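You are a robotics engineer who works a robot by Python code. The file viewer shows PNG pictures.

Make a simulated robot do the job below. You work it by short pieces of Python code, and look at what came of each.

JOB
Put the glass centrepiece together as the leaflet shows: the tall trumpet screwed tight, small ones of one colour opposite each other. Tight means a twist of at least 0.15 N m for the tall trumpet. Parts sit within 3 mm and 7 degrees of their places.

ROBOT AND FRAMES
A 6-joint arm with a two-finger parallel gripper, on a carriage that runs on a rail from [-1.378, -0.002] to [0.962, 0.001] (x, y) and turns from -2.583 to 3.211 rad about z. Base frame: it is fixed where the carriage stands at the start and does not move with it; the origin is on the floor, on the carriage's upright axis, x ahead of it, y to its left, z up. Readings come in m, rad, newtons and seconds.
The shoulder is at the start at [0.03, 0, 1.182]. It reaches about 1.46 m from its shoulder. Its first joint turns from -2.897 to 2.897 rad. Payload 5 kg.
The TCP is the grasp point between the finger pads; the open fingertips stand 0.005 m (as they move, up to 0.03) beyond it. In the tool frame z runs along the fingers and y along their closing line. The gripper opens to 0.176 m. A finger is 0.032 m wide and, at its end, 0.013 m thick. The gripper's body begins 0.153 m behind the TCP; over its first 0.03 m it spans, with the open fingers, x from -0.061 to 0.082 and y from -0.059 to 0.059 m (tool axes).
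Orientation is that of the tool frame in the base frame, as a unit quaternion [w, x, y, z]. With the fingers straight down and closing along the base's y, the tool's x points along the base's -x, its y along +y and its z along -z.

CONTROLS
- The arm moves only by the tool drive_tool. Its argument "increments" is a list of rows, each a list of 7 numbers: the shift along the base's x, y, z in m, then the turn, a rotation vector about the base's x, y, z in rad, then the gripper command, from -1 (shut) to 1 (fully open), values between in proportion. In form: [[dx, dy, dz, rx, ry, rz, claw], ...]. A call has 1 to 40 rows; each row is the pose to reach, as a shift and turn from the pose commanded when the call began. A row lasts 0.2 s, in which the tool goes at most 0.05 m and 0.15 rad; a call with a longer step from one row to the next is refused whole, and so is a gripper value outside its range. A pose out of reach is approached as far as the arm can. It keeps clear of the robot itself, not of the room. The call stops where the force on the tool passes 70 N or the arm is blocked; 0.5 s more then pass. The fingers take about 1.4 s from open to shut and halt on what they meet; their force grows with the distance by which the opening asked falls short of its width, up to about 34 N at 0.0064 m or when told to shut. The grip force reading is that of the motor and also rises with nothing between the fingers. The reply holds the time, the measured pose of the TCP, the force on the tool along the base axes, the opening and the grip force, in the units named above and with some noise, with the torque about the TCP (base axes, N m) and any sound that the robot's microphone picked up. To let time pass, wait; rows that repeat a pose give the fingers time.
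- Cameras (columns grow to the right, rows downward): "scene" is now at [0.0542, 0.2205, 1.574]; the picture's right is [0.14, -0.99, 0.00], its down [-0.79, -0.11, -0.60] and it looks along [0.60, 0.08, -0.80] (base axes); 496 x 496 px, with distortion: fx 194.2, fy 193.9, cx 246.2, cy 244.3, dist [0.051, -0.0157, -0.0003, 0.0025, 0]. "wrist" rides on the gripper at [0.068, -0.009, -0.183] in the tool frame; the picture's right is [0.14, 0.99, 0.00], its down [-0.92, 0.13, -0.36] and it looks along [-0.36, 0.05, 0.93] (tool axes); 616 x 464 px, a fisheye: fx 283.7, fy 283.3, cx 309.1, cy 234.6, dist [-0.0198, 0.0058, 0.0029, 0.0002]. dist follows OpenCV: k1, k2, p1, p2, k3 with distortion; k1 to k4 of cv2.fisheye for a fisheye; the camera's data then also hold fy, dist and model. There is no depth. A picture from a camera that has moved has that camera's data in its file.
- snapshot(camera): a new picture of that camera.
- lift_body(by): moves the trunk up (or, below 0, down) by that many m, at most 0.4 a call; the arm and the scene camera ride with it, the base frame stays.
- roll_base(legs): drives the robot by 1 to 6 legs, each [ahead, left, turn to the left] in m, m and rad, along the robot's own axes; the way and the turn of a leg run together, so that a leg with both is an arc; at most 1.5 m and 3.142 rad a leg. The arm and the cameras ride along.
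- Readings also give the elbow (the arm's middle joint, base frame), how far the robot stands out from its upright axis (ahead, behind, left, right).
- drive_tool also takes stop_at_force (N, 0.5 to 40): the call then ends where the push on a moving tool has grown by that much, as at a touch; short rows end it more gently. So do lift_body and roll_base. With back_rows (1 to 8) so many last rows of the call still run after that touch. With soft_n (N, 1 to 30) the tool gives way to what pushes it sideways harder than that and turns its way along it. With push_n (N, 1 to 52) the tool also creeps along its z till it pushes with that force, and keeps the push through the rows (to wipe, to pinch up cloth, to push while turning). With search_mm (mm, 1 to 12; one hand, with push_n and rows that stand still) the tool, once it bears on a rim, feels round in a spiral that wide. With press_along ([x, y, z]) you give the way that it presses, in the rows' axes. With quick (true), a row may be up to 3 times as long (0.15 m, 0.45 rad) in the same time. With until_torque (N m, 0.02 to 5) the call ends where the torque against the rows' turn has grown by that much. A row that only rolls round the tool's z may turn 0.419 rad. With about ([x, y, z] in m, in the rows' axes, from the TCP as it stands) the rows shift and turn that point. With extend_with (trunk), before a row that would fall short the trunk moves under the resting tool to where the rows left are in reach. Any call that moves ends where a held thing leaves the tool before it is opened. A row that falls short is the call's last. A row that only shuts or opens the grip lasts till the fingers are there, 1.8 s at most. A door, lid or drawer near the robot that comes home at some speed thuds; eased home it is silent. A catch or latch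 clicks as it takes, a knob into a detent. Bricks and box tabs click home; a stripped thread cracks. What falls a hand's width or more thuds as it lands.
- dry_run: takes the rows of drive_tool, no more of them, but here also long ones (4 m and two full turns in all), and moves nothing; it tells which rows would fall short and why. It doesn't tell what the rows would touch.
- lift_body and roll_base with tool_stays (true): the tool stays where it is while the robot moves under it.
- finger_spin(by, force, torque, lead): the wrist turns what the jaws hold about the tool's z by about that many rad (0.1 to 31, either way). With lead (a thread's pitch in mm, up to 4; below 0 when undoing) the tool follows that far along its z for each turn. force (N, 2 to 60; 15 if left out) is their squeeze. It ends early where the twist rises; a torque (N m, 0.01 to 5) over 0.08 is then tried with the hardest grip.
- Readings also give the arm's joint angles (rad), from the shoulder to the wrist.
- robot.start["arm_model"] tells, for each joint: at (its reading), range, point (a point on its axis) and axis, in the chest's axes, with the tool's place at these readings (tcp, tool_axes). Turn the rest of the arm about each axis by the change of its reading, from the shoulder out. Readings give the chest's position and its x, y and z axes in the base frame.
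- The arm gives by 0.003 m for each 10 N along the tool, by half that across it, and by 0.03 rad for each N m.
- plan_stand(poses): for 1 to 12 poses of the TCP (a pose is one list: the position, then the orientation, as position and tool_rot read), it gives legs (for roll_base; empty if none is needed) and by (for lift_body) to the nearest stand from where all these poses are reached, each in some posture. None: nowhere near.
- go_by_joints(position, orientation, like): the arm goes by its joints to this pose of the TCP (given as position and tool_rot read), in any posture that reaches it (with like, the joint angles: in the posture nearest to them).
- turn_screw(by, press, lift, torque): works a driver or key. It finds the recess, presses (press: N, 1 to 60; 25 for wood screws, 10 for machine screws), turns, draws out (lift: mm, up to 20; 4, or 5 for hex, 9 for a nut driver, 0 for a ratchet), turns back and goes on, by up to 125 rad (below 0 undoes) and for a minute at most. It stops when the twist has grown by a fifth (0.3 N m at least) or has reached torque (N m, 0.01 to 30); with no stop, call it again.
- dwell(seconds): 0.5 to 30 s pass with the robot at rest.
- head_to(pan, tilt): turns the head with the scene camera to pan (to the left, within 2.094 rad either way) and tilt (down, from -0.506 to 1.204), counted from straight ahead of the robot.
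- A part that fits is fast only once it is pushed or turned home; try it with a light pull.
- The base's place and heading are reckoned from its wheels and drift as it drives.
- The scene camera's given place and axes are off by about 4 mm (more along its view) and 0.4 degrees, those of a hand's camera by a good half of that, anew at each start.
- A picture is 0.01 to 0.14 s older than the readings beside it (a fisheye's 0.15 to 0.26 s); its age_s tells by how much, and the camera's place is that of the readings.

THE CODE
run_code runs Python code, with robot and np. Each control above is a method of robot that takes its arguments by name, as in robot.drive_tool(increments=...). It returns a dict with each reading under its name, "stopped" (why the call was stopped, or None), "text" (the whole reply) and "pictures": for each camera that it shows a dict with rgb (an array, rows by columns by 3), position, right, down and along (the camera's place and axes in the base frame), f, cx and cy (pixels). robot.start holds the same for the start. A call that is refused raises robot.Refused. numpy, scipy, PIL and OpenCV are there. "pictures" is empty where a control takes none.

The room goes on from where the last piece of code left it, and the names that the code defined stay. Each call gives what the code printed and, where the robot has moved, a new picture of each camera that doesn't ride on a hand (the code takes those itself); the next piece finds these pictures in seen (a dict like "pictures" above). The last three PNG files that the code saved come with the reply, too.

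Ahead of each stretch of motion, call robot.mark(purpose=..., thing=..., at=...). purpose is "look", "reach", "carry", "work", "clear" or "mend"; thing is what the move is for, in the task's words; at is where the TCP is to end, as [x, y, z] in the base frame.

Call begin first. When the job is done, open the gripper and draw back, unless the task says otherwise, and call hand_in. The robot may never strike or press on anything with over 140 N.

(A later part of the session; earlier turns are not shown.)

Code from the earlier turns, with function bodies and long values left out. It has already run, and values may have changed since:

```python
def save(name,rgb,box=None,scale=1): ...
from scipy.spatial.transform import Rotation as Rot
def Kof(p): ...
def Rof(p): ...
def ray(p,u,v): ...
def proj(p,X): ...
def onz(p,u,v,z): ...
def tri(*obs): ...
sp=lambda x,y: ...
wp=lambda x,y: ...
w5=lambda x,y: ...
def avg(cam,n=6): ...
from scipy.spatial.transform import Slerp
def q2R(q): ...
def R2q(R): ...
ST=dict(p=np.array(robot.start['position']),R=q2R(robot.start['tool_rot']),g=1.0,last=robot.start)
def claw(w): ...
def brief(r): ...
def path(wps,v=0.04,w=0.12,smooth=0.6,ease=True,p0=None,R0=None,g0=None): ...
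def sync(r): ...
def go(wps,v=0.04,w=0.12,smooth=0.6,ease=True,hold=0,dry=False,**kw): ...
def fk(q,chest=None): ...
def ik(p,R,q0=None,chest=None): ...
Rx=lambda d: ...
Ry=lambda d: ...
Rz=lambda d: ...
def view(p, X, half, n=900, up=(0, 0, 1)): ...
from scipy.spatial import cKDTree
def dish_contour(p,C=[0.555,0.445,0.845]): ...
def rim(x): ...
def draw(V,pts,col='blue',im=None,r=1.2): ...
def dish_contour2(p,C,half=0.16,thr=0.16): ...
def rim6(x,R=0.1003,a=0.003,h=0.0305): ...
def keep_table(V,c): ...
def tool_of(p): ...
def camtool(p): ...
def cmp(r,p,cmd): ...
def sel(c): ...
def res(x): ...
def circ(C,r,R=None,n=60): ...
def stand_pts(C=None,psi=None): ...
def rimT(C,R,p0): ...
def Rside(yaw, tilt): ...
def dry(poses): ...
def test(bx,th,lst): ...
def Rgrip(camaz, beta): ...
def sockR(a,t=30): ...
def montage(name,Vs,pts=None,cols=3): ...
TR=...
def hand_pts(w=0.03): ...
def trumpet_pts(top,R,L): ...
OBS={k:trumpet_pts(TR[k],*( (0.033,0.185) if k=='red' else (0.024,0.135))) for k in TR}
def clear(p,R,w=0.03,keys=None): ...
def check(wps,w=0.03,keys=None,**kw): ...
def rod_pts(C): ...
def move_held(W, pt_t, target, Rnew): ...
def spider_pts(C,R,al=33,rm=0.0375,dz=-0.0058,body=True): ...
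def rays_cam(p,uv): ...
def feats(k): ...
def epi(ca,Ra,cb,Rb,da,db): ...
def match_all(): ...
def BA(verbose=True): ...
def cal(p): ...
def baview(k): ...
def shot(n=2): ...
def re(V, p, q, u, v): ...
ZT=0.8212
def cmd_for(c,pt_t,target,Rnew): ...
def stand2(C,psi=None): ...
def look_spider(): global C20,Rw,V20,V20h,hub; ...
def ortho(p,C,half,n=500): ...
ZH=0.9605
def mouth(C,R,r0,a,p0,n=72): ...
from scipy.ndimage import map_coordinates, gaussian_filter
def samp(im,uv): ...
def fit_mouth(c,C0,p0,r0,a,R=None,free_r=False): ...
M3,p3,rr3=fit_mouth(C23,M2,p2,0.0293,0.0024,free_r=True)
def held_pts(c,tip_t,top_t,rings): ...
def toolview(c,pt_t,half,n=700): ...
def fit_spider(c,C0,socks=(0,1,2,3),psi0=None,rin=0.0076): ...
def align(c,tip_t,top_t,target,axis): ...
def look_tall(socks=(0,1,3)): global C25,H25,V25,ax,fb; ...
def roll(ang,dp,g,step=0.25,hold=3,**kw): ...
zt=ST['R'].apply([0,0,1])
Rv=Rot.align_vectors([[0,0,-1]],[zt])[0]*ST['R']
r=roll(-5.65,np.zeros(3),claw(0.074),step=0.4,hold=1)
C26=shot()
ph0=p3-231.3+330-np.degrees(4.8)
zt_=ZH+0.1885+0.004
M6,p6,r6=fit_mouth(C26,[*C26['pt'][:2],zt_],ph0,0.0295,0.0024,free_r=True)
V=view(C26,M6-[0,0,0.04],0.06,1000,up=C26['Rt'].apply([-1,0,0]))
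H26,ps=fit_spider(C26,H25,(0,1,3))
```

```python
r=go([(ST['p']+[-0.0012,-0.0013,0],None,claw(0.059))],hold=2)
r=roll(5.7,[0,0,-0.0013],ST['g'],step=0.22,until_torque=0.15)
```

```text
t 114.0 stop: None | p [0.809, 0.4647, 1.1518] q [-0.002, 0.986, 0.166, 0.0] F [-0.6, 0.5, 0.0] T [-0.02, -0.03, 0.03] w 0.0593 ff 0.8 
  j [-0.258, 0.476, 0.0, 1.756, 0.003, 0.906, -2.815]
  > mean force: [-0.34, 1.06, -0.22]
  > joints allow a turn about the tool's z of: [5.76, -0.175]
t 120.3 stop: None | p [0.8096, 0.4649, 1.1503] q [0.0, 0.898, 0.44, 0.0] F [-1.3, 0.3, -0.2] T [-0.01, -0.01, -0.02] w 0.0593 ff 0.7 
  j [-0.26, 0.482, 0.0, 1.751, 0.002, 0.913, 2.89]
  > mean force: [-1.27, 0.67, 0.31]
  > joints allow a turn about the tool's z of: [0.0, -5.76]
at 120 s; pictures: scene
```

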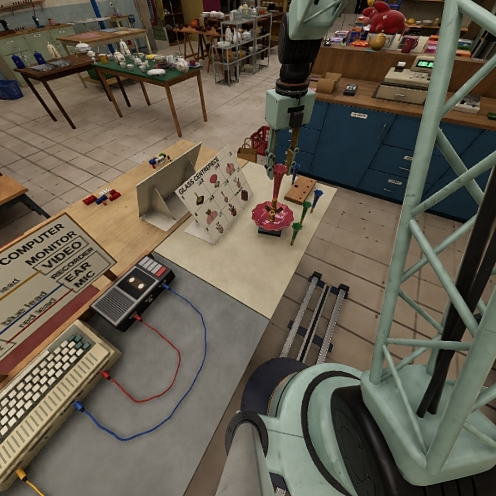

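```python
def mouth_now(z):
    c=shot();res=[]
    for q in (0,15,30,45):
        M,p,rr=fit_mouth(c,[*c['pt'][:2],z],q,0.0297,0.0024,free_r=True)
        V=view(c,M,0.05,500,up=c['down']);g=gaussian_filter(V['rgb'],(1.5,1.5,0))
        sc=np.sqrt(np.linalg.norm(samp(g,proj(V,mouth(M,None,rr+.0007,.0024,p)))-samp(g,proj(V,mouth(M,None,rr-.0007,.0024,p))),axis=1)).mean();res.append((sc,M,p,rr))
    sc,M,p,rr=max(res,key=lambda t:t[0]);print(M,'phase',p%60,rr,'rel',(M-c['pt']-c['Rt'].apply([0,0.0006,0]))*1e3)
    H,ps=fit_spider(c,H26);print(H,ps)
    V=view(c,M-[0,0,0.04],0.06,1000,up=c['Rt'].apply([-1,0,0]))
    draw(V,np.vstack([mouth(M,None,rr,0.0024,p),spider_pts(H,Rz(ps),body=False)]),r=1.5).save('a.png');return c,M,p
C27,M7,p7=mouth_now(1.152);print('before',p6%60,'expected',(p6-np.degrees(5.7))%60)
```

```text
cmd [0.8097 0.4637 1.1499]  read-cmd [-0.1  1.2  0.4] [-0. -0. -0.]  cam-cmd [-0.1  1.8  1.5] [-1.3  2.6  1.3]  fk-cmd [ 0.3  1.6 -1. ] [-1.4  4.3 -0.4]
[0.8102 0.4652 1.152 ] phase 27.327658617617175 0.029959948900871478 rel [0.0856 0.1201 0.6308]
[0.8104 0.4659 0.9605] 17.026330504377828
before 54.05877502659371 expected 27.47283180202453
at 120 s; pictures: a.png
```

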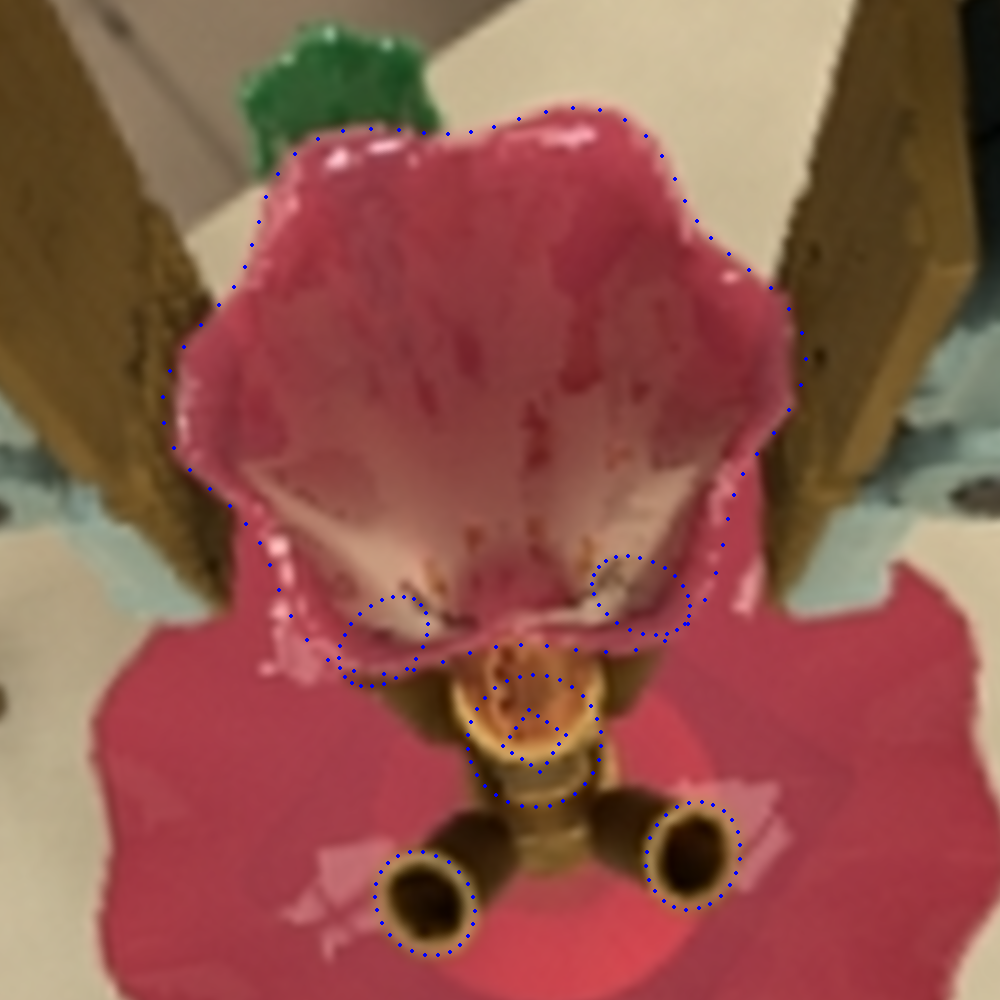

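```python
r=go([(None,None,claw(0.072))])
r=roll(-5.7,np.zeros(3),claw(0.072),step=0.4,hold=0)
r=go([(None,None,claw(0.0582))],hold=1)
r=roll(5.7,[0,0,-0.0013],ST['g'],step=0.2,until_torque=0.12)
C28,M8,p8=mouth_now(1.151);print('before',p7%60,'expected',(p7-np.degrees(r['joint angles'][6]+2.81))%60)
```

```text
t 121.1 stop: None | p [0.8102, 0.4648, 1.151] q [0.0, 0.898, 0.44, 0.0] F [-0.1, 0.4, 0.2] T [0.01, -0.01, 0.0] w 0.0724 ff 0.1 
  j [-0.258, 0.482, 0.0, 1.751, 0.002, 0.913, 2.889]
  > mean force: [-0.45, 0.78, 0.1]
  > joints allow a turn about the tool's z of: [0.0, -5.76]
t 125.5 stop: None | p [0.8091, 0.4646, 1.1497] q [-0.001, 0.986, 0.167, -0.001] F [0.1, -0.4, 0.3] T [-0.02, -0.01, 0.0] w 0.0724 ff 0.1 
  j [-0.258, 0.48, 0.0, 1.754, 0.005, 0.908, -2.822]
  > joints allow a turn about the tool's z of: [5.76, -0.175]
t 126.5 stop: None | p [0.809, 0.4648, 1.1497] q [-0.001, 0.986, 0.166, -0.001] F [-0.5, -0.6, 0.4] T [-0.02, 0.01, 0.0] w 0.0586 ff 0.0 
  j [-0.258, 0.48, 0.0, 1.754, 0.005, 0.908, -2.819]
  > mean force: [-0.18, -0.02, -0.06]
  > joints allow a turn about the tool's z of: [5.76, -0.175]
t 133.4 stop: None | p [0.8095, 0.4641, 1.1487] q [-0.001, 0.898, 0.441, -0.001] F [-0.2, -0.8, -0.9] T [0.03, 0.01, -0.06] w 0.0587 ff 1.5 
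  j [-0.26, 0.48, 0.0, 1.756, 0.002, 0.906, 2.887]
  > mean force: [-0.39, -0.13, 0.08]
  > joints allow a turn about the tool's z of: [0.0, -5.76]
cmd [0.8097 0.4637 1.1486]  read-cmd [-0.2  0.4  0.1] [0.9 2.7 1.8]  cam-cmd [-0.5  1.   0.9] [2.2 2.1 2.4]  fk-cmd [-0.1  1.1 -0.2] [1.1 1.2 2.5]
[0.8102 0.465  1.151 ] phase 9.90211069178594 0.02996302593629072 rel [0.5442 0.6592 1.4574]
[0.8104 0.4662 0.9605] 17.10758801724039
before 27.327658617617175 expected 0.9136027315871615
at 133 s; pictures: scene, a.png
```

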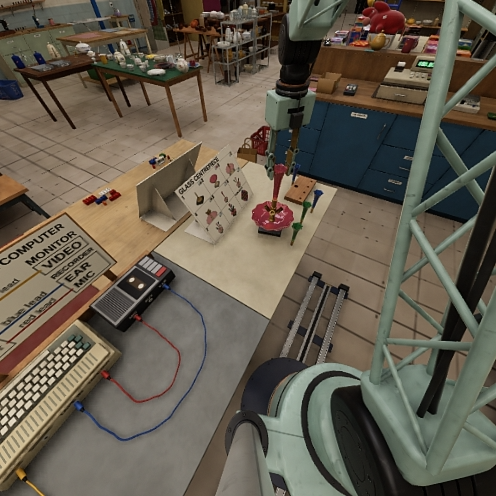

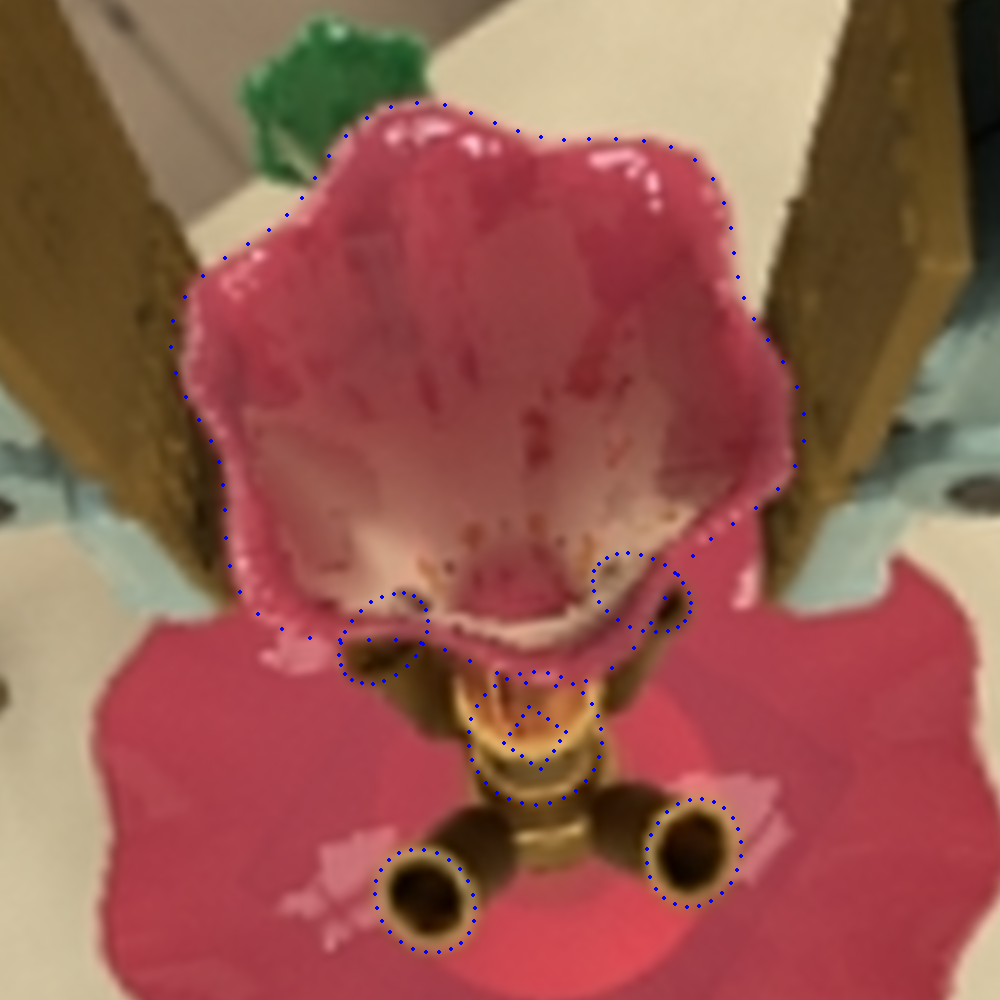

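```python
r=go([(None,None,claw(0.072))])
r=roll(-3.6,np.zeros(3),claw(0.072),step=0.4,hold=0)
r=robot.finger_spin(by=14,force=12,torque=0.25,lead=1.4);print(r['text']);sync(r);ST['g']=claw(r['width'])
C29,M9,p9=mouth_now(1.150)
```

```text
t 134.2 stop: None | p [0.8095, 0.4642, 1.1488] q [-0.001, 0.898, 0.441, -0.001] F [0.0, 0.5, -0.6] T [0.0, -0.02, -0.03] w 0.0715 ff 0.0 
  j [-0.26, 0.48, 0.0, 1.756, 0.002, 0.906, 2.887]
  > mean force: [-0.16, 0.04, 0.19]
  > joints allow a turn about the tool's z of: [0.0, -5.76]
t 137.2 stop: None | p [0.8099, 0.4636, 1.1488] q [0.001, -0.635, 0.773, -0.001] F [1.3, -0.8, -0.3] T [0.0, 0.03, 0.01] w 0.0715 ff 0.1 
  j [-0.26, 0.478, 0.0, 1.758, -0.003, 0.902, -0.712]
  > joints allow a turn about the tool's z of: [3.665, -2.269]
time: 152.5
position: [0.8095, 0.4641, 1.1486]
tool_rot: [0.003, -0.524, 0.851, -0.007]
force: [0.4, -0.3, 0.3]
mean force: [-0.19, -0.33, 0.01]
wrist_torque: [0.04, -0.02, 0.0]
width: 0.074
finger_force: 0.0
joint angles: [-0.265, 0.478, 0.0, 1.759, -0.017, 0.901, -0.429]
elbow: [0.4926, 0.2217, 1.737]
trunk travel left (down, up): [-0.149, 0.201]
robot x, y, heading: [0.1978, 0.0046, 0.393]
stands out: [0.967, 1.718, 0.826, 0.51]
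chest position: [0.1997, 0.0002, 1.1809]
chest axes: [[0.9209, 0.3897, 0.0], [-0.3897, 0.9209, 0.0], [0.0, 0.0, 1.0]]
head pan, tilt: [0.141, 0.925]
fingers rolled: 3.403
strokes: 4
stopped: the twist at the wrist rose to the torque asked for
cmd [0.8095 0.4641 1.1486]  read-cmd [0. 0. 0.] [0. 0. 0.]  cam-cmd [ 1.5  0.5 -0. ] [-1.7  1.7  0.8]  fk-cmd [ 0.9 -0.4  0.1] [0.6 1.3 1. ]
[0.81   0.4638 1.15  ] phase 54.31184601727526 0.029589760806967402 rel [-0.4429 -1.0737  1.4251]
[0.8102 0.4635 0.9605] 16.83527239555119
at 153 s; pictures: scene, a.png
```

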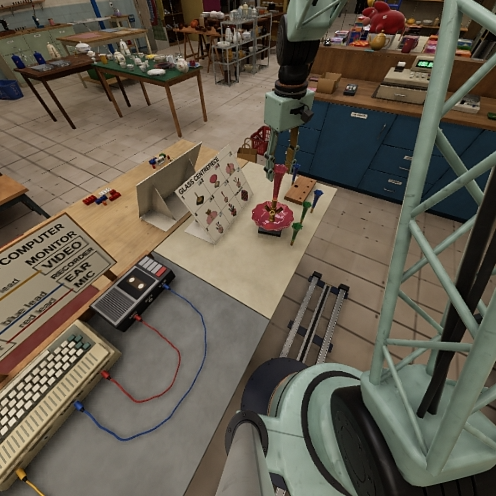

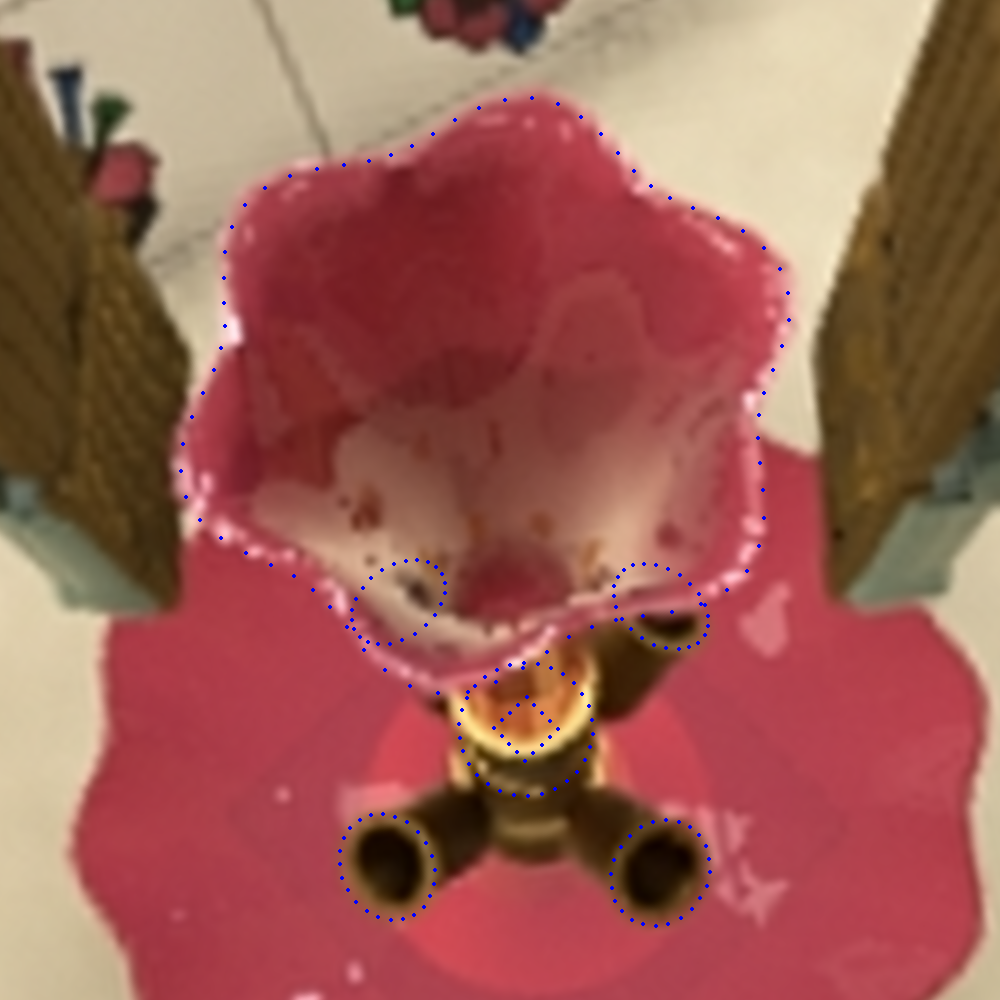

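```python
RODC=np.array([0.8103,0.4650]);PSI=16.9;AL=33
OBS['red']=trumpet_pts([*RODC,1.149],0.033,0.188);OBS['spider']=spider_pts([*RODC,ZH],Rz(PSI),body=False)
OBS['dish']=np.vstack([circ([*RODC,z],rr,n=120) for rr,z in((0.104,0.904),(0.09,0.894),(0.07,0.883),(0.05,0.876))])
LS=0.1335
def sock(i,H=None,ps=None):
    H=np.r_[RODC,ZH] if H is None else H;a=(PSI if ps is None else ps)+90*i
    return H+Rz(a).apply([0.0372,0,-0.0058]),sockR(a,AL).apply([0,0,1]),sockR(a,AL)
for i in range(4):
    c,ax,Rs_=sock(i)
    for cz in (150,196,240,286,330,376):
        R=Rs_*Rgrip(cz,12);q0=[-.26,.5,0,1.75,0,.9,0.66-np.radians(cz-180)]
        q=q0
        for t in np.linspace(0,1,6):
            q,e=ik(c+(LS+0.02)*ax,sockR(PSI+90*i,AL*t)*Rgrip(cz,12*t),q)
        q2,e2=ik(c+(LS-0.025)*ax,R,q)
        print(i,cz,q,e,q2,e2,clear(c+(LS-0.025)*ax,R,0.06,['red','leaflet']))
```

```text
0 150 [-0.215  0.936  0.     1.047 -0.014  1.615  1.097] 0.0 [-0.223  0.921  0.     1.166 -0.01   1.51   1.105] 0.0 {'red': 0.035, 'leaflet': 0.195}
0 196 [-0.172  0.871  0.     1.164  0.096  1.462  0.265] 0.0 [-0.18   0.86   0.     1.275  0.1    1.361  0.261] 0.0 {'red': 0.068, 'leaflet': 0.2}
0 240 [-0.12   0.883  0.     1.16   0.232  1.483 -0.551] 0.0 [-0.126  0.873  0.     1.272  0.238  1.384 -0.57 ] 0.0 {'red': 0.038, 'leaflet': 0.22}
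0 286 [-0.09   0.966  0.     1.037  0.313  1.662 -1.353] 0.0 [-0.094  0.951  0.     1.158  0.314  1.561 -1.382] 0.0 {'red': 0.028, 'leaflet': 0.217}
0 330 [-0.1    1.074  0.     0.85   0.301  1.889 -2.077] 0.0 [-0.104  1.049  0.     0.992  0.295  1.777 -2.108] 0.0 {'red': 0.036, 'leaflet': 0.199}
0 376 [-0.14   1.126  0.     0.747  0.198  2.007 -2.862] 0.0084 [-0.147  1.119  0.     0.854  0.193  1.931 -2.877] 0.0 {'red': 0.062, 'leaflet': 0.195}
1 150 [-0.65   0.798  0.     1.484 -0.634  1.352  1.831] 0.0 [-0.629  0.813  0.     1.549 -0.657  1.279  1.869] 0.0 {'red': 0.038, 'leaflet': 0.071}
1 196 [-0.632  0.717  0.     1.596 -0.625  1.158  1.045] 0.0 [-0.61   0.735  0.     1.66  -0.658  1.083  1.085] 0.0 {'red': 0.028, 'leaflet': 0.123}
1 240 [-0.58   0.678  0.     1.614 -0.496  1.066  0.179] 0.0 [-0.557  0.695  0.     1.677 -0.527  0.987  0.208] 0.0 {'red': 0.035, 'leaflet': 0.133}
1 286 [-0.527  0.703  0.     1.528 -0.324  1.151 -0.755] 0.0 [-0.503  0.718  0.     1.592 -0.344  1.07  -0.745] 0.0 {'red': 0.068, 'leaflet': 0.153}
1 330 [-0.509  0.778  0.     1.392 -0.258  1.349 -1.561] 0.0 [-0.487  0.79   0.     1.458 -0.273  1.269 -1.558] 0.0 {'red': 0.038, 'leaflet': 0.126}
1 376 [-0.532  0.861  0.     1.273 -0.307  1.54  -2.333] 0.0 [-0.51   0.871  0.     1.342 -0.32   1.46  -2.325] 0.0 {'red': 0.028, 'leaflet': 0.112}
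2 150 [-0.614  0.365  0.     2.372 -1.545  0.557  3.002] 0.0293 [-0.58   0.442  0.     2.328 -1.568  0.54   3.002] 0.0401 {'red': 0.036, 'leaflet': 0.25}
2 196 [-0.567  0.376  0.     2.548 -2.288  0.628  2.922] 0.0 [-0.534  0.467  0.     2.526 -2.383  0.669  3.002] 0.0017 {'red': 0.062, 'leaflet': 0.241}
2 240 [-0.451  0.342  0.     2.566 -2.666  0.522  2.398] 0.0019 [-0.421  0.439  0.     2.552 -2.763  0.6    2.476] 0.0 {'red': 0.038, 'leaflet': 0.245}
2 286 [-0.358  0.309  0.     2.5    0.192 -0.283 -1.356] 0.0 [-0.334  0.4    0.     2.483  0.114 -0.354 -1.298] 0.0 {'red': 0.028, 'leaflet': 0.262}
2 330 [-0.355  0.304  0.     2.391 -1.731  0.048 -0.187] 0.0 [-0.333  0.388  0.     2.375 -2.68   0.086  0.744] 0.0 {'red': 0.035, 'leaflet': 0.249}
2 376 [-0.424  0.326  0.     2.303 -0.76   0.262 -1.884] 0.0 [-0.401  0.404  0.     2.287 -0.949  0.212 -1.71 ] 0.0 {'red': 0.068, 'leaflet': 0.246}
3 150 [0.093 0.467 0.    2.055 0.784 0.609 0.222] 0.0 [0.054 0.515 0.    2.077 0.874 0.545 0.152] 0.0 {'red': 0.038, 'leaflet': 0.314}
3 196 [ 0.159  0.479  0.     2.119  1.105  0.65  -0.92 ] 0.0 [ 0.119  0.53   0.     2.142  1.223  0.603 -1.023] 0.0 {'red': 0.028, 'leaflet': 0.318}
3 240 [ 0.22   0.536  0.     2.085  1.142  0.82  -1.763] 0.0 [ 0.182  0.585  0.     2.108  1.235  0.777 -1.847] 0.0 {'red': 0.036, 'leaflet': 0.323}
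3 286 [ 0.238  0.6    0.     1.975  0.994  0.991 -2.439] 0.0 [ 0.203  0.646  0.     1.996  1.058  0.941 -2.498] 0.0 {'red': 0.062, 'leaflet': 0.324}
3 330 [ 0.205  0.635  0.     1.853  0.798  1.094 -3.002] 0.004 [ 0.166  0.677  0.     1.86   0.822  1.043 -3.002] 0.0109 {'red': 0.038, 'leaflet': 0.318}
3 376 [-0.004  0.591  0.     1.714  0.336  1.063 -3.002] 0.1334 [-0.038  0.63   0.     1.731  0.343  1.    -3.002] 0.1329 {'red': 0.028, 'leaflet': 0.314}
at 153 s; pictures: none, as the robot has not moved
```

```python
TR.update(g1=np.array([0.7562,0.3273,0.9547]),g2=np.array([0.9082,0.3413,0.9547]),b1=np.array([1.017,0.3238,0.9547]),b2=np.array([1.1808,0.5052,0.9547]))
PH=dict(g1=6.5,g2=34.5,b1=37.5,b2=4.5)
RS,AS=0.0215,0.0018
def see_small(k):
    c=shot();M,p,rr=fit_mouth(c,TR[k],PH[k],RS,AS,free_r=True);print(k,M,p,rr,'in tool',c['Rt'].inv().apply(M-c['pt'])*1e3)
    V=view(c,M-[0,0,0.05],0.06,1000,up=c['Rt'].apply([-1,0,0]))
    draw(V,np.vstack([mouth(M,None,rr,AS,p),circ([*M[:2],ZT],0.0055,n=16),circ([*M[:2],ZT+0.03],0.007,n=16)]),r=1.5).save('a.png');return c,M,V
k='g2';Rp=Rgrip(265,12)
robot.mark(purpose='reach',thing='green trumpet',at=[float(x) for x in TR[k]])
wps=[(ST['p']+[0,0,0.062],None,None),([0.895,0.357,1.20],Rgrip(255,6),None),(TR[k]+[0,0,0.055],Rp,claw(0.07))]
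m=check(wps,w=0.074,v=0.03,smooth=0.55);assert min(m.values())>0.003
r=go(wps,v=0.03,smooth=0.55,hold=2)
c,M,V=see_small(k)
```

```text
16 {'g1': 0.082, 'g2': 0.03, 'b1': 0.046, 'red': 0.004, 'b2': 0.237, 'dish': 0.084, 'rod': 0.11, 'leaflet': 0.287, 'spider': 0.076} every row is in reach
t 156.2 stop: None | p [0.9086, 0.3412, 1.0097] q [0.078, -0.674, 0.731, 0.072] F [-1.1, 0.4, 1.4] T [0.02, 0.02, -0.02] w 0.0706 ff 0.0 
  j [0.033, 0.609, 0.0, 1.899, 0.361, 0.567, -1.421]
  > mean force: [0.02, 0.07, -0.41]
  > joints allow a turn about the tool's z of: [4.363, -1.571]
cmd [0.9082 0.3413 1.0097]  read-cmd [ 0.4 -0.1  0. ] [ 3.3 -0.2  6.2]  cam-cmd [1.1 1.1 0.2] [ 1.8 -2.7  3.6]  fk-cmd [0.8 0.6 0.4] [ 3.9 -3.2  5.4]
g2 [0.9081 0.3402 0.9547] 34.98264952450024 0.020773865547478242 in tool [13.8368  1.16   53.507 ]
at 156 s; pictures: scene, a.png
```

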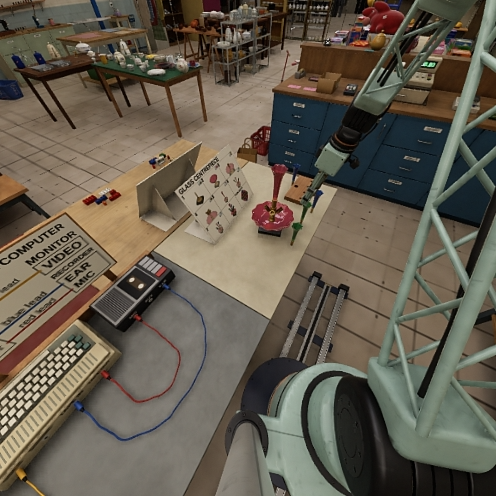

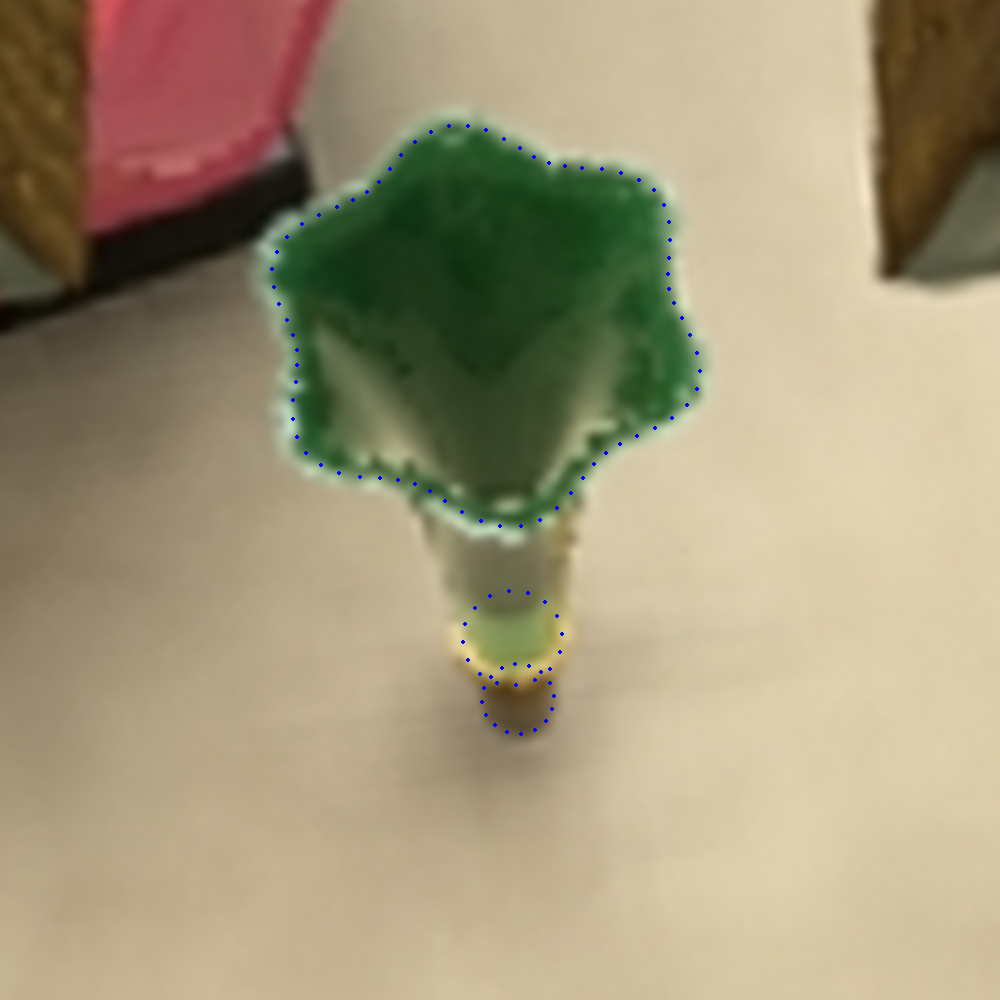

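```python
def grab(k,c,M,Rp):
    gp,Rg=cmd_for(c,[0,0.0006,0.004],M,Rp)
    r=go([(gp+[0,0,0.03],Rg,None),(gp,Rg,claw(0.062))],v=0.018)
    rows=[[0,0,0,0,0,0,claw(w_)] for w_ in (0.053,0.047,0.041,0.036,0.036,0.036)]
    r=robot.drive_tool(increments=rows);brief(r);ST.update(g=claw(0.036),last=r)
    TR[k]=M;c=shot();M,p,rr=fit_mouth(c,TR[k],PH[k],RS,AS,free_r=True);print(k,M,p,rr,'in tool',c['Rt'].inv().apply(M-c['pt'])*1e3)
    V=view(c,M-[0,0,0.05],0.06,900,up=c['Rt'].apply([-1,0,0]));V2=view(c,[*M[:2],ZT],0.025,900,up=c['Rt'].apply([-1,0,0]))
    P_=np.vstack([mouth(M,None,rr,AS,p),circ([*M[:2],ZT],0.0058,n=16),circ([*M[:2],ZT+0.031],0.0078,n=16)])
    save('a.png',np.hstack([np.array(draw(v_,P_,r=1.5)) for v_ in(V,V2)]));return c,M,V2
c,M,V=grab(k,c,M,Rp)
```

```text
t 157.5 stop: None | p [0.9078, 0.339, 0.9579] q [0.075, -0.673, 0.732, 0.072] F [0.1, 1.0, 0.0] T [0.03, 0.03, 0.01] w 0.0629 ff 0.1 
  j [0.037, 0.672, 0.0, 1.92, 0.408, 0.499, -1.48]
  > joints allow a turn about the tool's z of: [4.363, -1.571]
t 159.9 stop: None | p [0.9072, 0.3405, 0.9593] q [0.075, -0.673, 0.732, 0.072] F [1.3, 0.0, -0.7] T [0.0, 0.02, -0.02] w 0.044 ff 32.4 
  j [0.037, 0.672, 0.0, 1.92, 0.408, 0.497, -1.48]
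  > mean force: [0.0, 0.02, -0.17]
  > joints allow a turn about the tool's z of: [4.363, -1.571]
cmd [0.9075 0.3382 0.9584]  read-cmd [-0.3  2.3  0.9] [1.  1.8 7.4]  cam-cmd [0.4 0.2 0.9] [4.2 2.1 7.9]  fk-cmd [ 0.6 -0.1 -0.5] [2.  1.2 9. ]
g2 [0.9076 0.3394 0.9547] 34.675301323736 0.02071556181155074 in tool [0.033  0.334  4.6995]
at 160 s; pictures: scene, a.png
```

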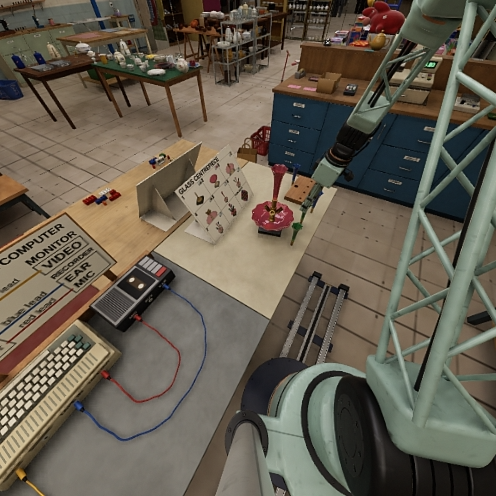

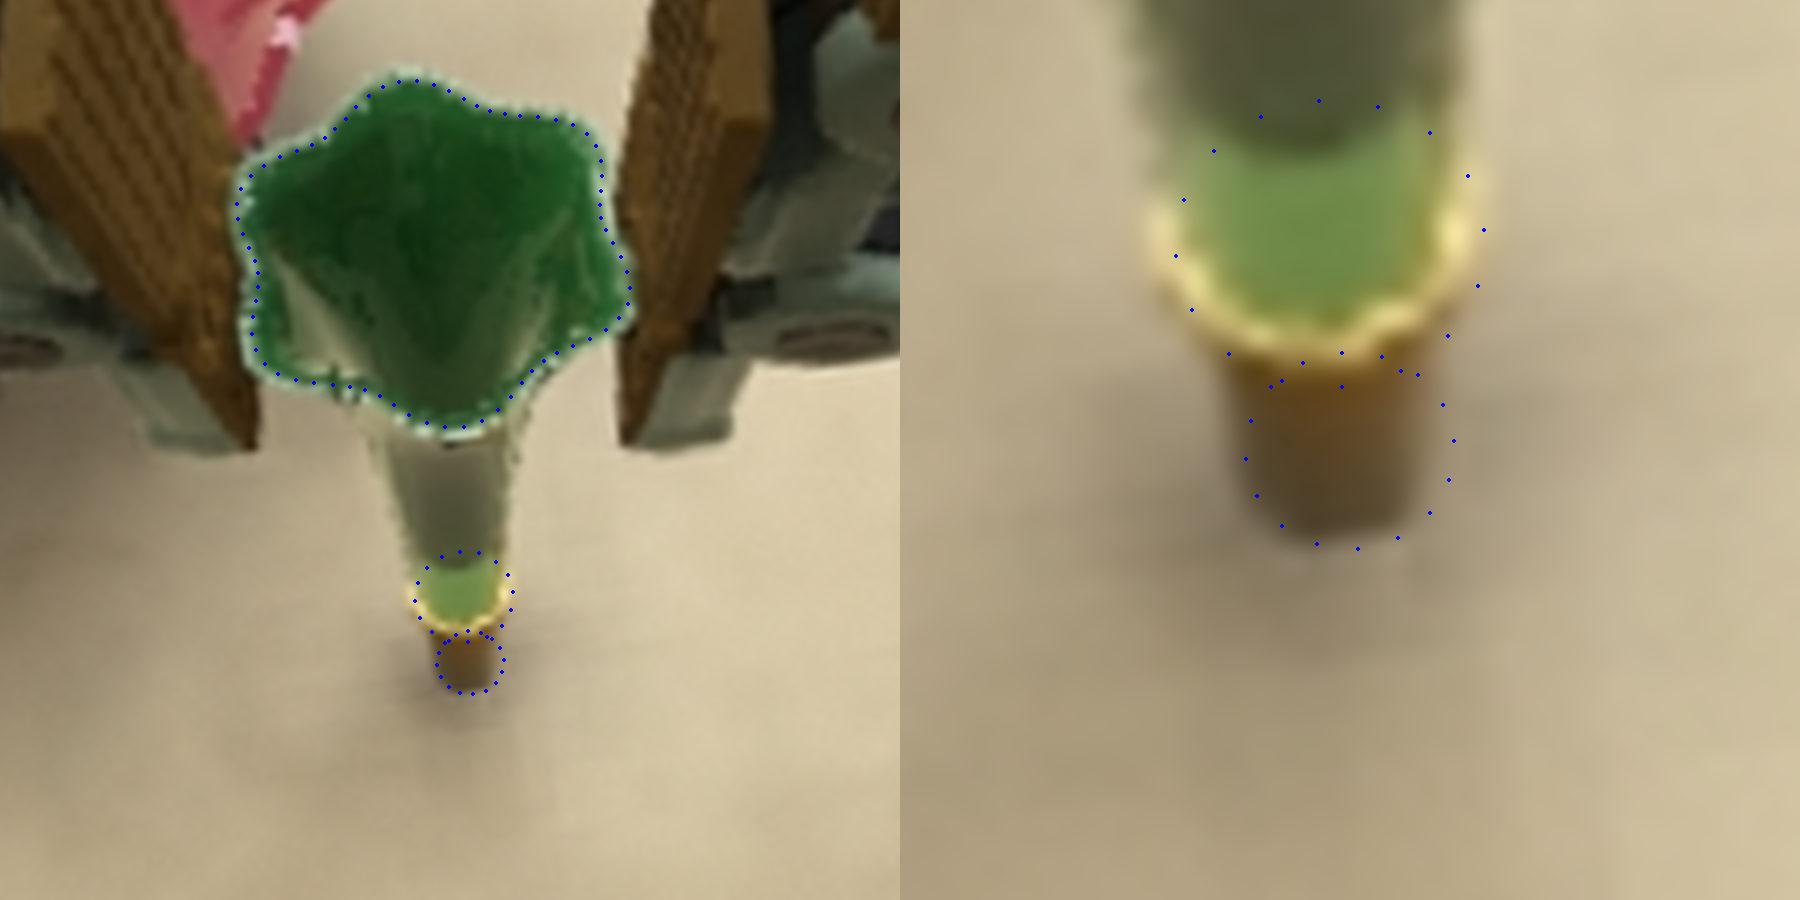

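```python
def set_held(c,M,V,u,v):
    global tip_t,top_t
    tip_t=c['Rt'].inv().apply(onz(V,u,v,ZT)-c['pt']);top_t=c['Rt'].inv().apply(M-c['pt']);print(tip_t,top_t)
def held_cloud():
    ax=(top_t-tip_t)/np.linalg.norm(top_t-tip_t);R=Rot.align_vectors([ax],[[0,0,1]])[0]
    return top_t+R.apply(trumpet_pts([0,0,0],0.024,0.1335))
def check_held(wps,skip,**kw):
    rows,_=path(wps,**kw);m={};hc=held_cloud()
    for row in rows:
        T=cKDTree(ST['p']+row[:3]+(Rot.from_rotvec(row[3:6])*ST['R']).apply(hc))
        for k_,v_ in OBS.items():
            if k_!=skip: m[k_]=min(m.get(k_,9),round(float(T.query(v_)[0].min()),3))
    print('held',m);return m
def Rins(i,cz,beta):
    cs,ax,Rs_=sock(i);R=Rs_*Rgrip(cz,beta);a=R.apply(top_t-tip_t)
    return Rot.align_vectors([ax],[a/np.linalg.norm(a)])[0]*R
def mid(Ra,Rb,t): return Slerp([0,1],Rot.concatenate([Ra,Rb]))(t)
def tipwp(p,R): return (np.array(p)-R.apply(tip_t),R,None)
def look_ins(i,socks):
    global cI,HI,psI,tipI,axI,VI
    cI=shot(3);tipI,axI,hp=held_pts(cI,tip_t,top_t,[(0,0.0053),(0.034,0.0083)])
    HI,psI=fit_spider(cI,np.r_[RODC,ZH],socks);cs,ax,_=sock(i,HI,psI);d=tipI-cs
    print('hub',HI,psI,'tip along',round(d@ax*1e3,2),'lateral',(d-(d@ax)*ax)*1e3,'angle',np.degrees(np.arccos(axI@ax)))
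    VI=view(cI,cs,0.06,900,up=cI['Rt'].apply([-1,0,0]));V2=view(cI,cs,0.025,900,up=cI['Rt'].apply([-1,0,0]));ims=[]
    for v_ in (VI,V2):
        im=draw(v_,spider_pts(HI,Rz(psI),body=False),r=1.5);im=draw(v_,cs+np.linspace(-.02,.02,9)[:,None]*ax,'cyan',im,1.5);ims.append(np.array(draw(v_,hp,'red',im,1.5)))
    VI=V2;save('a.png',np.hstack(ims))
set_held(c,M,V,427,457)
cs,ax,_=sock(0);Ri=Rins(0,275,12);R0=ST['R'];t0=ST['p']+R0.apply(tip_t)
robot.mark(purpose='carry',thing='green trumpet',at=[float(x) for x in cs-0.024*ax-Ri.apply(tip_t)])
wps=[tipwp(t0+[0,0,0.04],R0),tipwp([0.912,0.35,0.945],mid(R0,Ri,0.25)),tipwp(cs+0.035*ax+[0.004,-0.012,0],Ri),tipwp(cs+0.011*ax,Ri)]
del OBS['g2']
m=check(wps,w=0.044,v=0.025);m2=check_held(wps,'g2',v=0.025);assert min(m.values())>0.015 and min(m2.values())>0.006
r=go(wps,v=0.025,hold=3)
look_ins(0,(0,2,3))
```

```text
[0.0285 0.0009 0.1351] [0.     0.0003 0.0047]
14 {'g1': 0.07, 'b1': 0.036, 'red': 0.045, 'b2': 0.204, 'dish': 0.044, 'rod': 0.109, 'leaflet': 0.239, 'spider': 0.072} every row is in reach
held {'g1': 0.104, 'b1': 0.064, 'red': 0.03, 'b2': 0.238, 'dish': 0.042, 'rod': 0.031, 'leaflet': 0.222, 'spider': 0.011}
t 163.4 stop: None | p [0.9243, 0.4994, 1.0806] q [0.173, 0.69, -0.668, -0.218] F [1.0, 0.2, 0.2] T [-0.01, -0.01, 0.0] w 0.044 ff 32.5 
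  j [-0.093, 0.937, 0.0, 1.093, 0.304, 1.593, -1.178]
  > mean force: [-0.06, 0.32, -0.35]
  > joints allow a turn about the tool's z of: [4.189, -1.745]
cmd [0.924  0.4985 1.0797]  read-cmd [0.3 0.9 0.9] [0.4 1.2 6.3]  cam-cmd [1.4 0.7 0.5] [0.5 1.6 4.7]  fk-cmd [-0.1  1.2 -0. ] [1.7 0.6 5.7]
hub [0.8104 0.4654 0.9605] 15.22032839825788 tip along 12.12 lateral [ 0.1927  1.0907 -0.3067] angle 1.0196328864106086
at 163 s; pictures: scene, a.png
```

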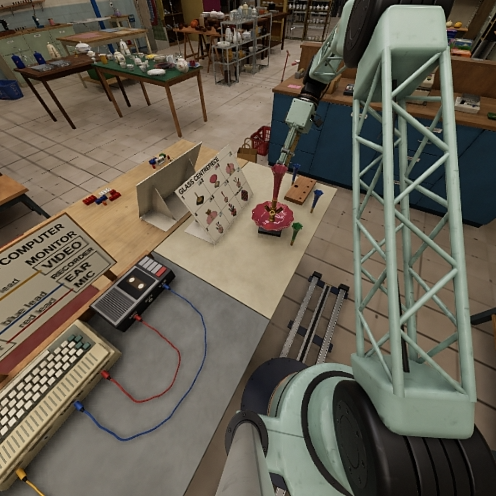

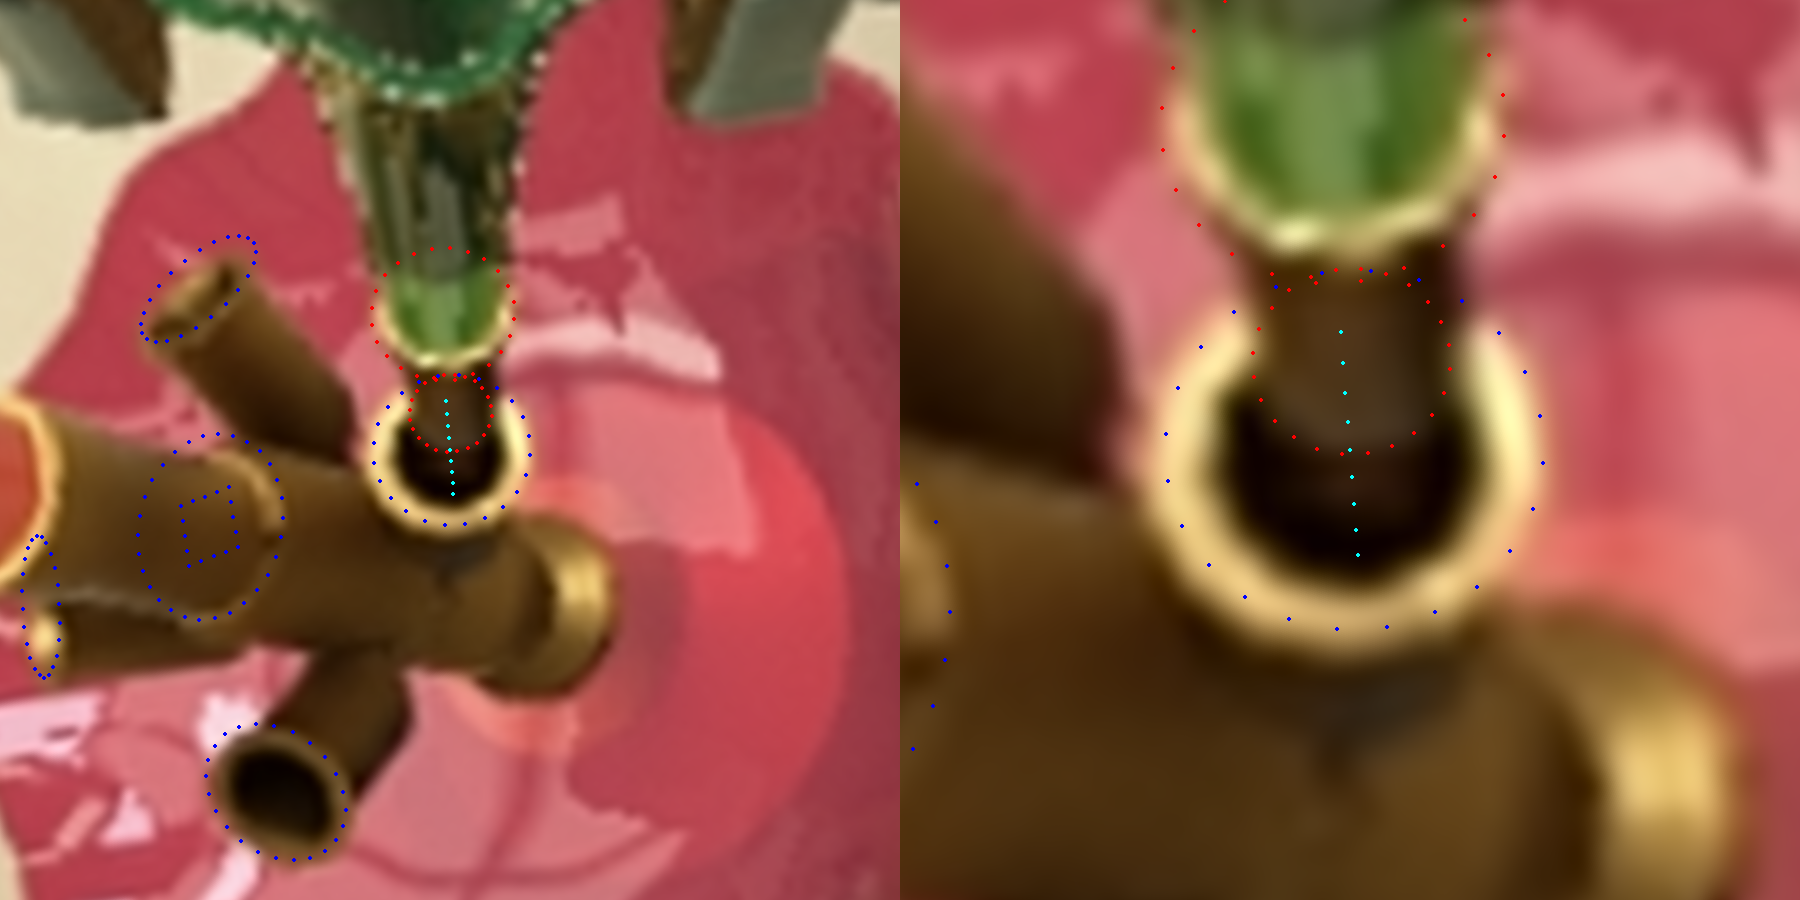

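```python
def insert(i,u,v,psi=16.2,depth=0.031):
    global csI,axS
    cs,_,_=sock(i,HI,psI);_,axS,_=sock(i,HI,psi);o,d=ray(VI,u,v);csI=o+d*((cs-o)@axS)/(d@axS)
    p1,R1=align(cI,tip_t,top_t,csI+0.006*axS,axS)
    return go([(p1,R1,None),(p1-(0.006+depth)*axS,None,None)],v=0.003,w=0.01,smooth=0.3,hold=1,stop_at_force=3)
r=insert(0,449,464)
look_ins(0,(0,1,3));print('depth',(tipI-csI)@axS)
```

```text
t 167.1 stop: stopped in row 16: the force on the tool changed by as much as was asked; the commanded pose now lies on the row's line, as far along as the tool got | p [0.9032, 0.4901, 1.05] q [0.169, 0.688, -0.67, -0.224] F [-0.2, 0.7, 0.7] T [0.01, 0.11, -0.02] w 0.044 ff 32.2 
  j [-0.089, 0.922, 0.0, 1.203, 0.316, 1.501, -1.206]
  > joints allow a turn about the tool's z of: [4.189, -1.745]
  > stopped in row 16: the force on the tool changed by as much as was asked; the commanded pose now lies on the row's line, as far along as the tool got
cmd [0.9032 0.4901 1.05  ]  read-cmd [0. 0. 0.] [0. 0. 0.]  cam-cmd [ 1.7  1.9 -0.9] [-1.  -1.5 -1.8]  fk-cmd [ 1.1 -0.6 -2.4] [-2.  -0.5 -2. ]
hub [0.8105 0.4653 0.9605] 16.155761727826498 tip along -25.78 lateral [-0.6245  0.9882  0.211 ] angle 0.30684683979042815
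depth -0.025742490044434966
at 167 s; pictures: scene, a.png
```

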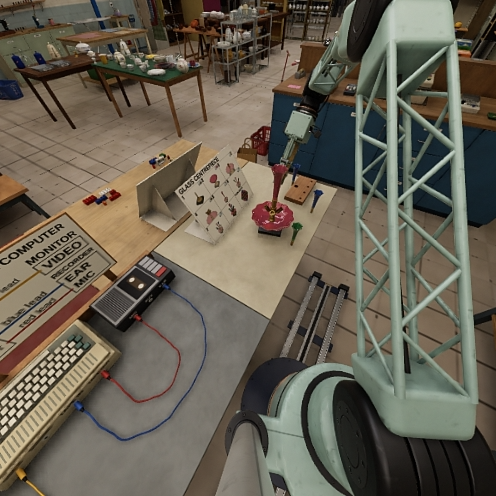

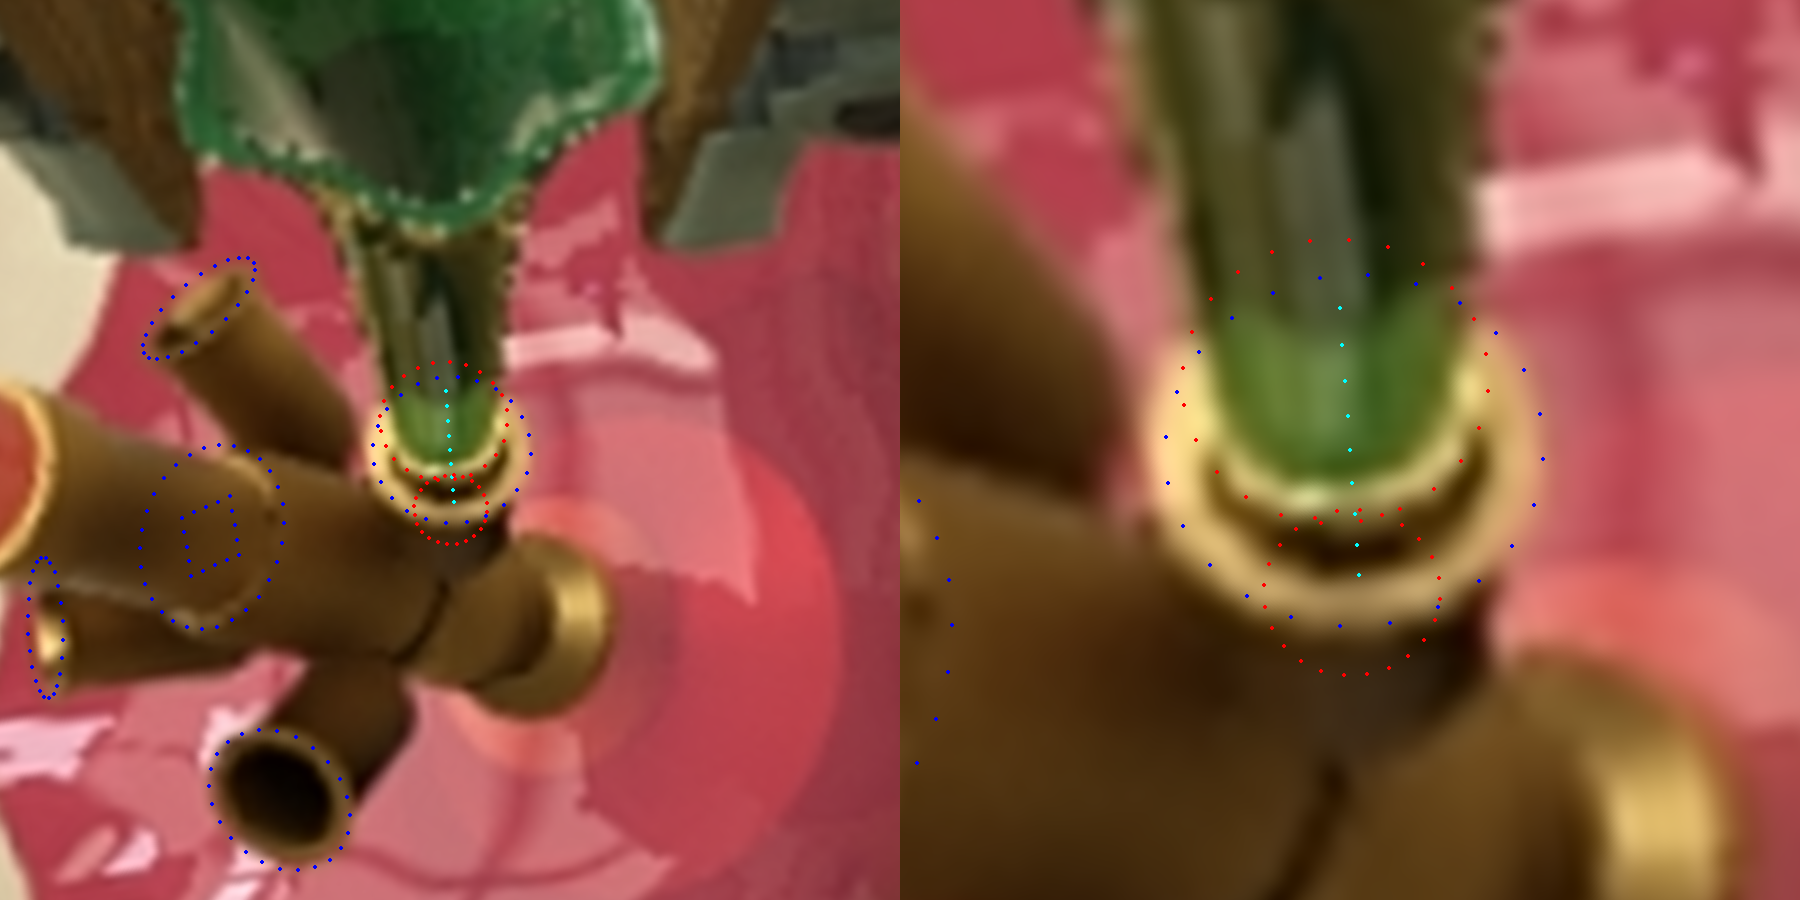

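```python
robot.mark(purpose='work',thing='green trumpet',at=[float(x) for x in ST['p']])
pb=ST['p'].copy()
r=go([(ST['p']-0.007*axS+[0.0002,-0.0005,0],None,None)],v=0.0012,hold=1,stop_at_force=9)
look_ins(0,(0,1,3));print('depth',(tipI-csI)@axS,(ST['p']-pb)@axS)
```

```text
t 168.7 stop: stopped in row 5: the force on the tool changed by as much as was asked; the commanded pose now lies on the row's line, as far along as the tool got | p [0.9032, 0.4896, 1.05] q [0.168, 0.687, -0.67, -0.225] F [0.5, -0.3, 0.3] T [-0.03, -0.01, -0.03] w 0.044 ff 32.6 
  j [-0.089, 0.92, 0.0, 1.204, 0.319, 1.501, -1.208]
  > joints allow a turn about the tool's z of: [4.189, -1.745]
  > stopped in row 5: the force on the tool changed by as much as was asked; the commanded pose now lies on the row's line, as far along as the tool got
cmd [0.9032 0.4896 1.05  ]  read-cmd [0. 0. 0.] [0. 0. 0.]  cam-cmd [ 1.5  1.3 -1.8] [-0.6 -3.8  0.4]  fk-cmd [ 0.7  0.6 -0.8] [-0.6 -0.7  0.1]
hub [0.8113 0.4643 0.9605] 16.352194667612206 tip along -27.05 lateral [-0.7456  1.2627  0.2338] angle 0.5433757830574517
depth -0.026762683602648715 -7.597472338549052e-05
at 169 s; pictures: scene, a.png
```

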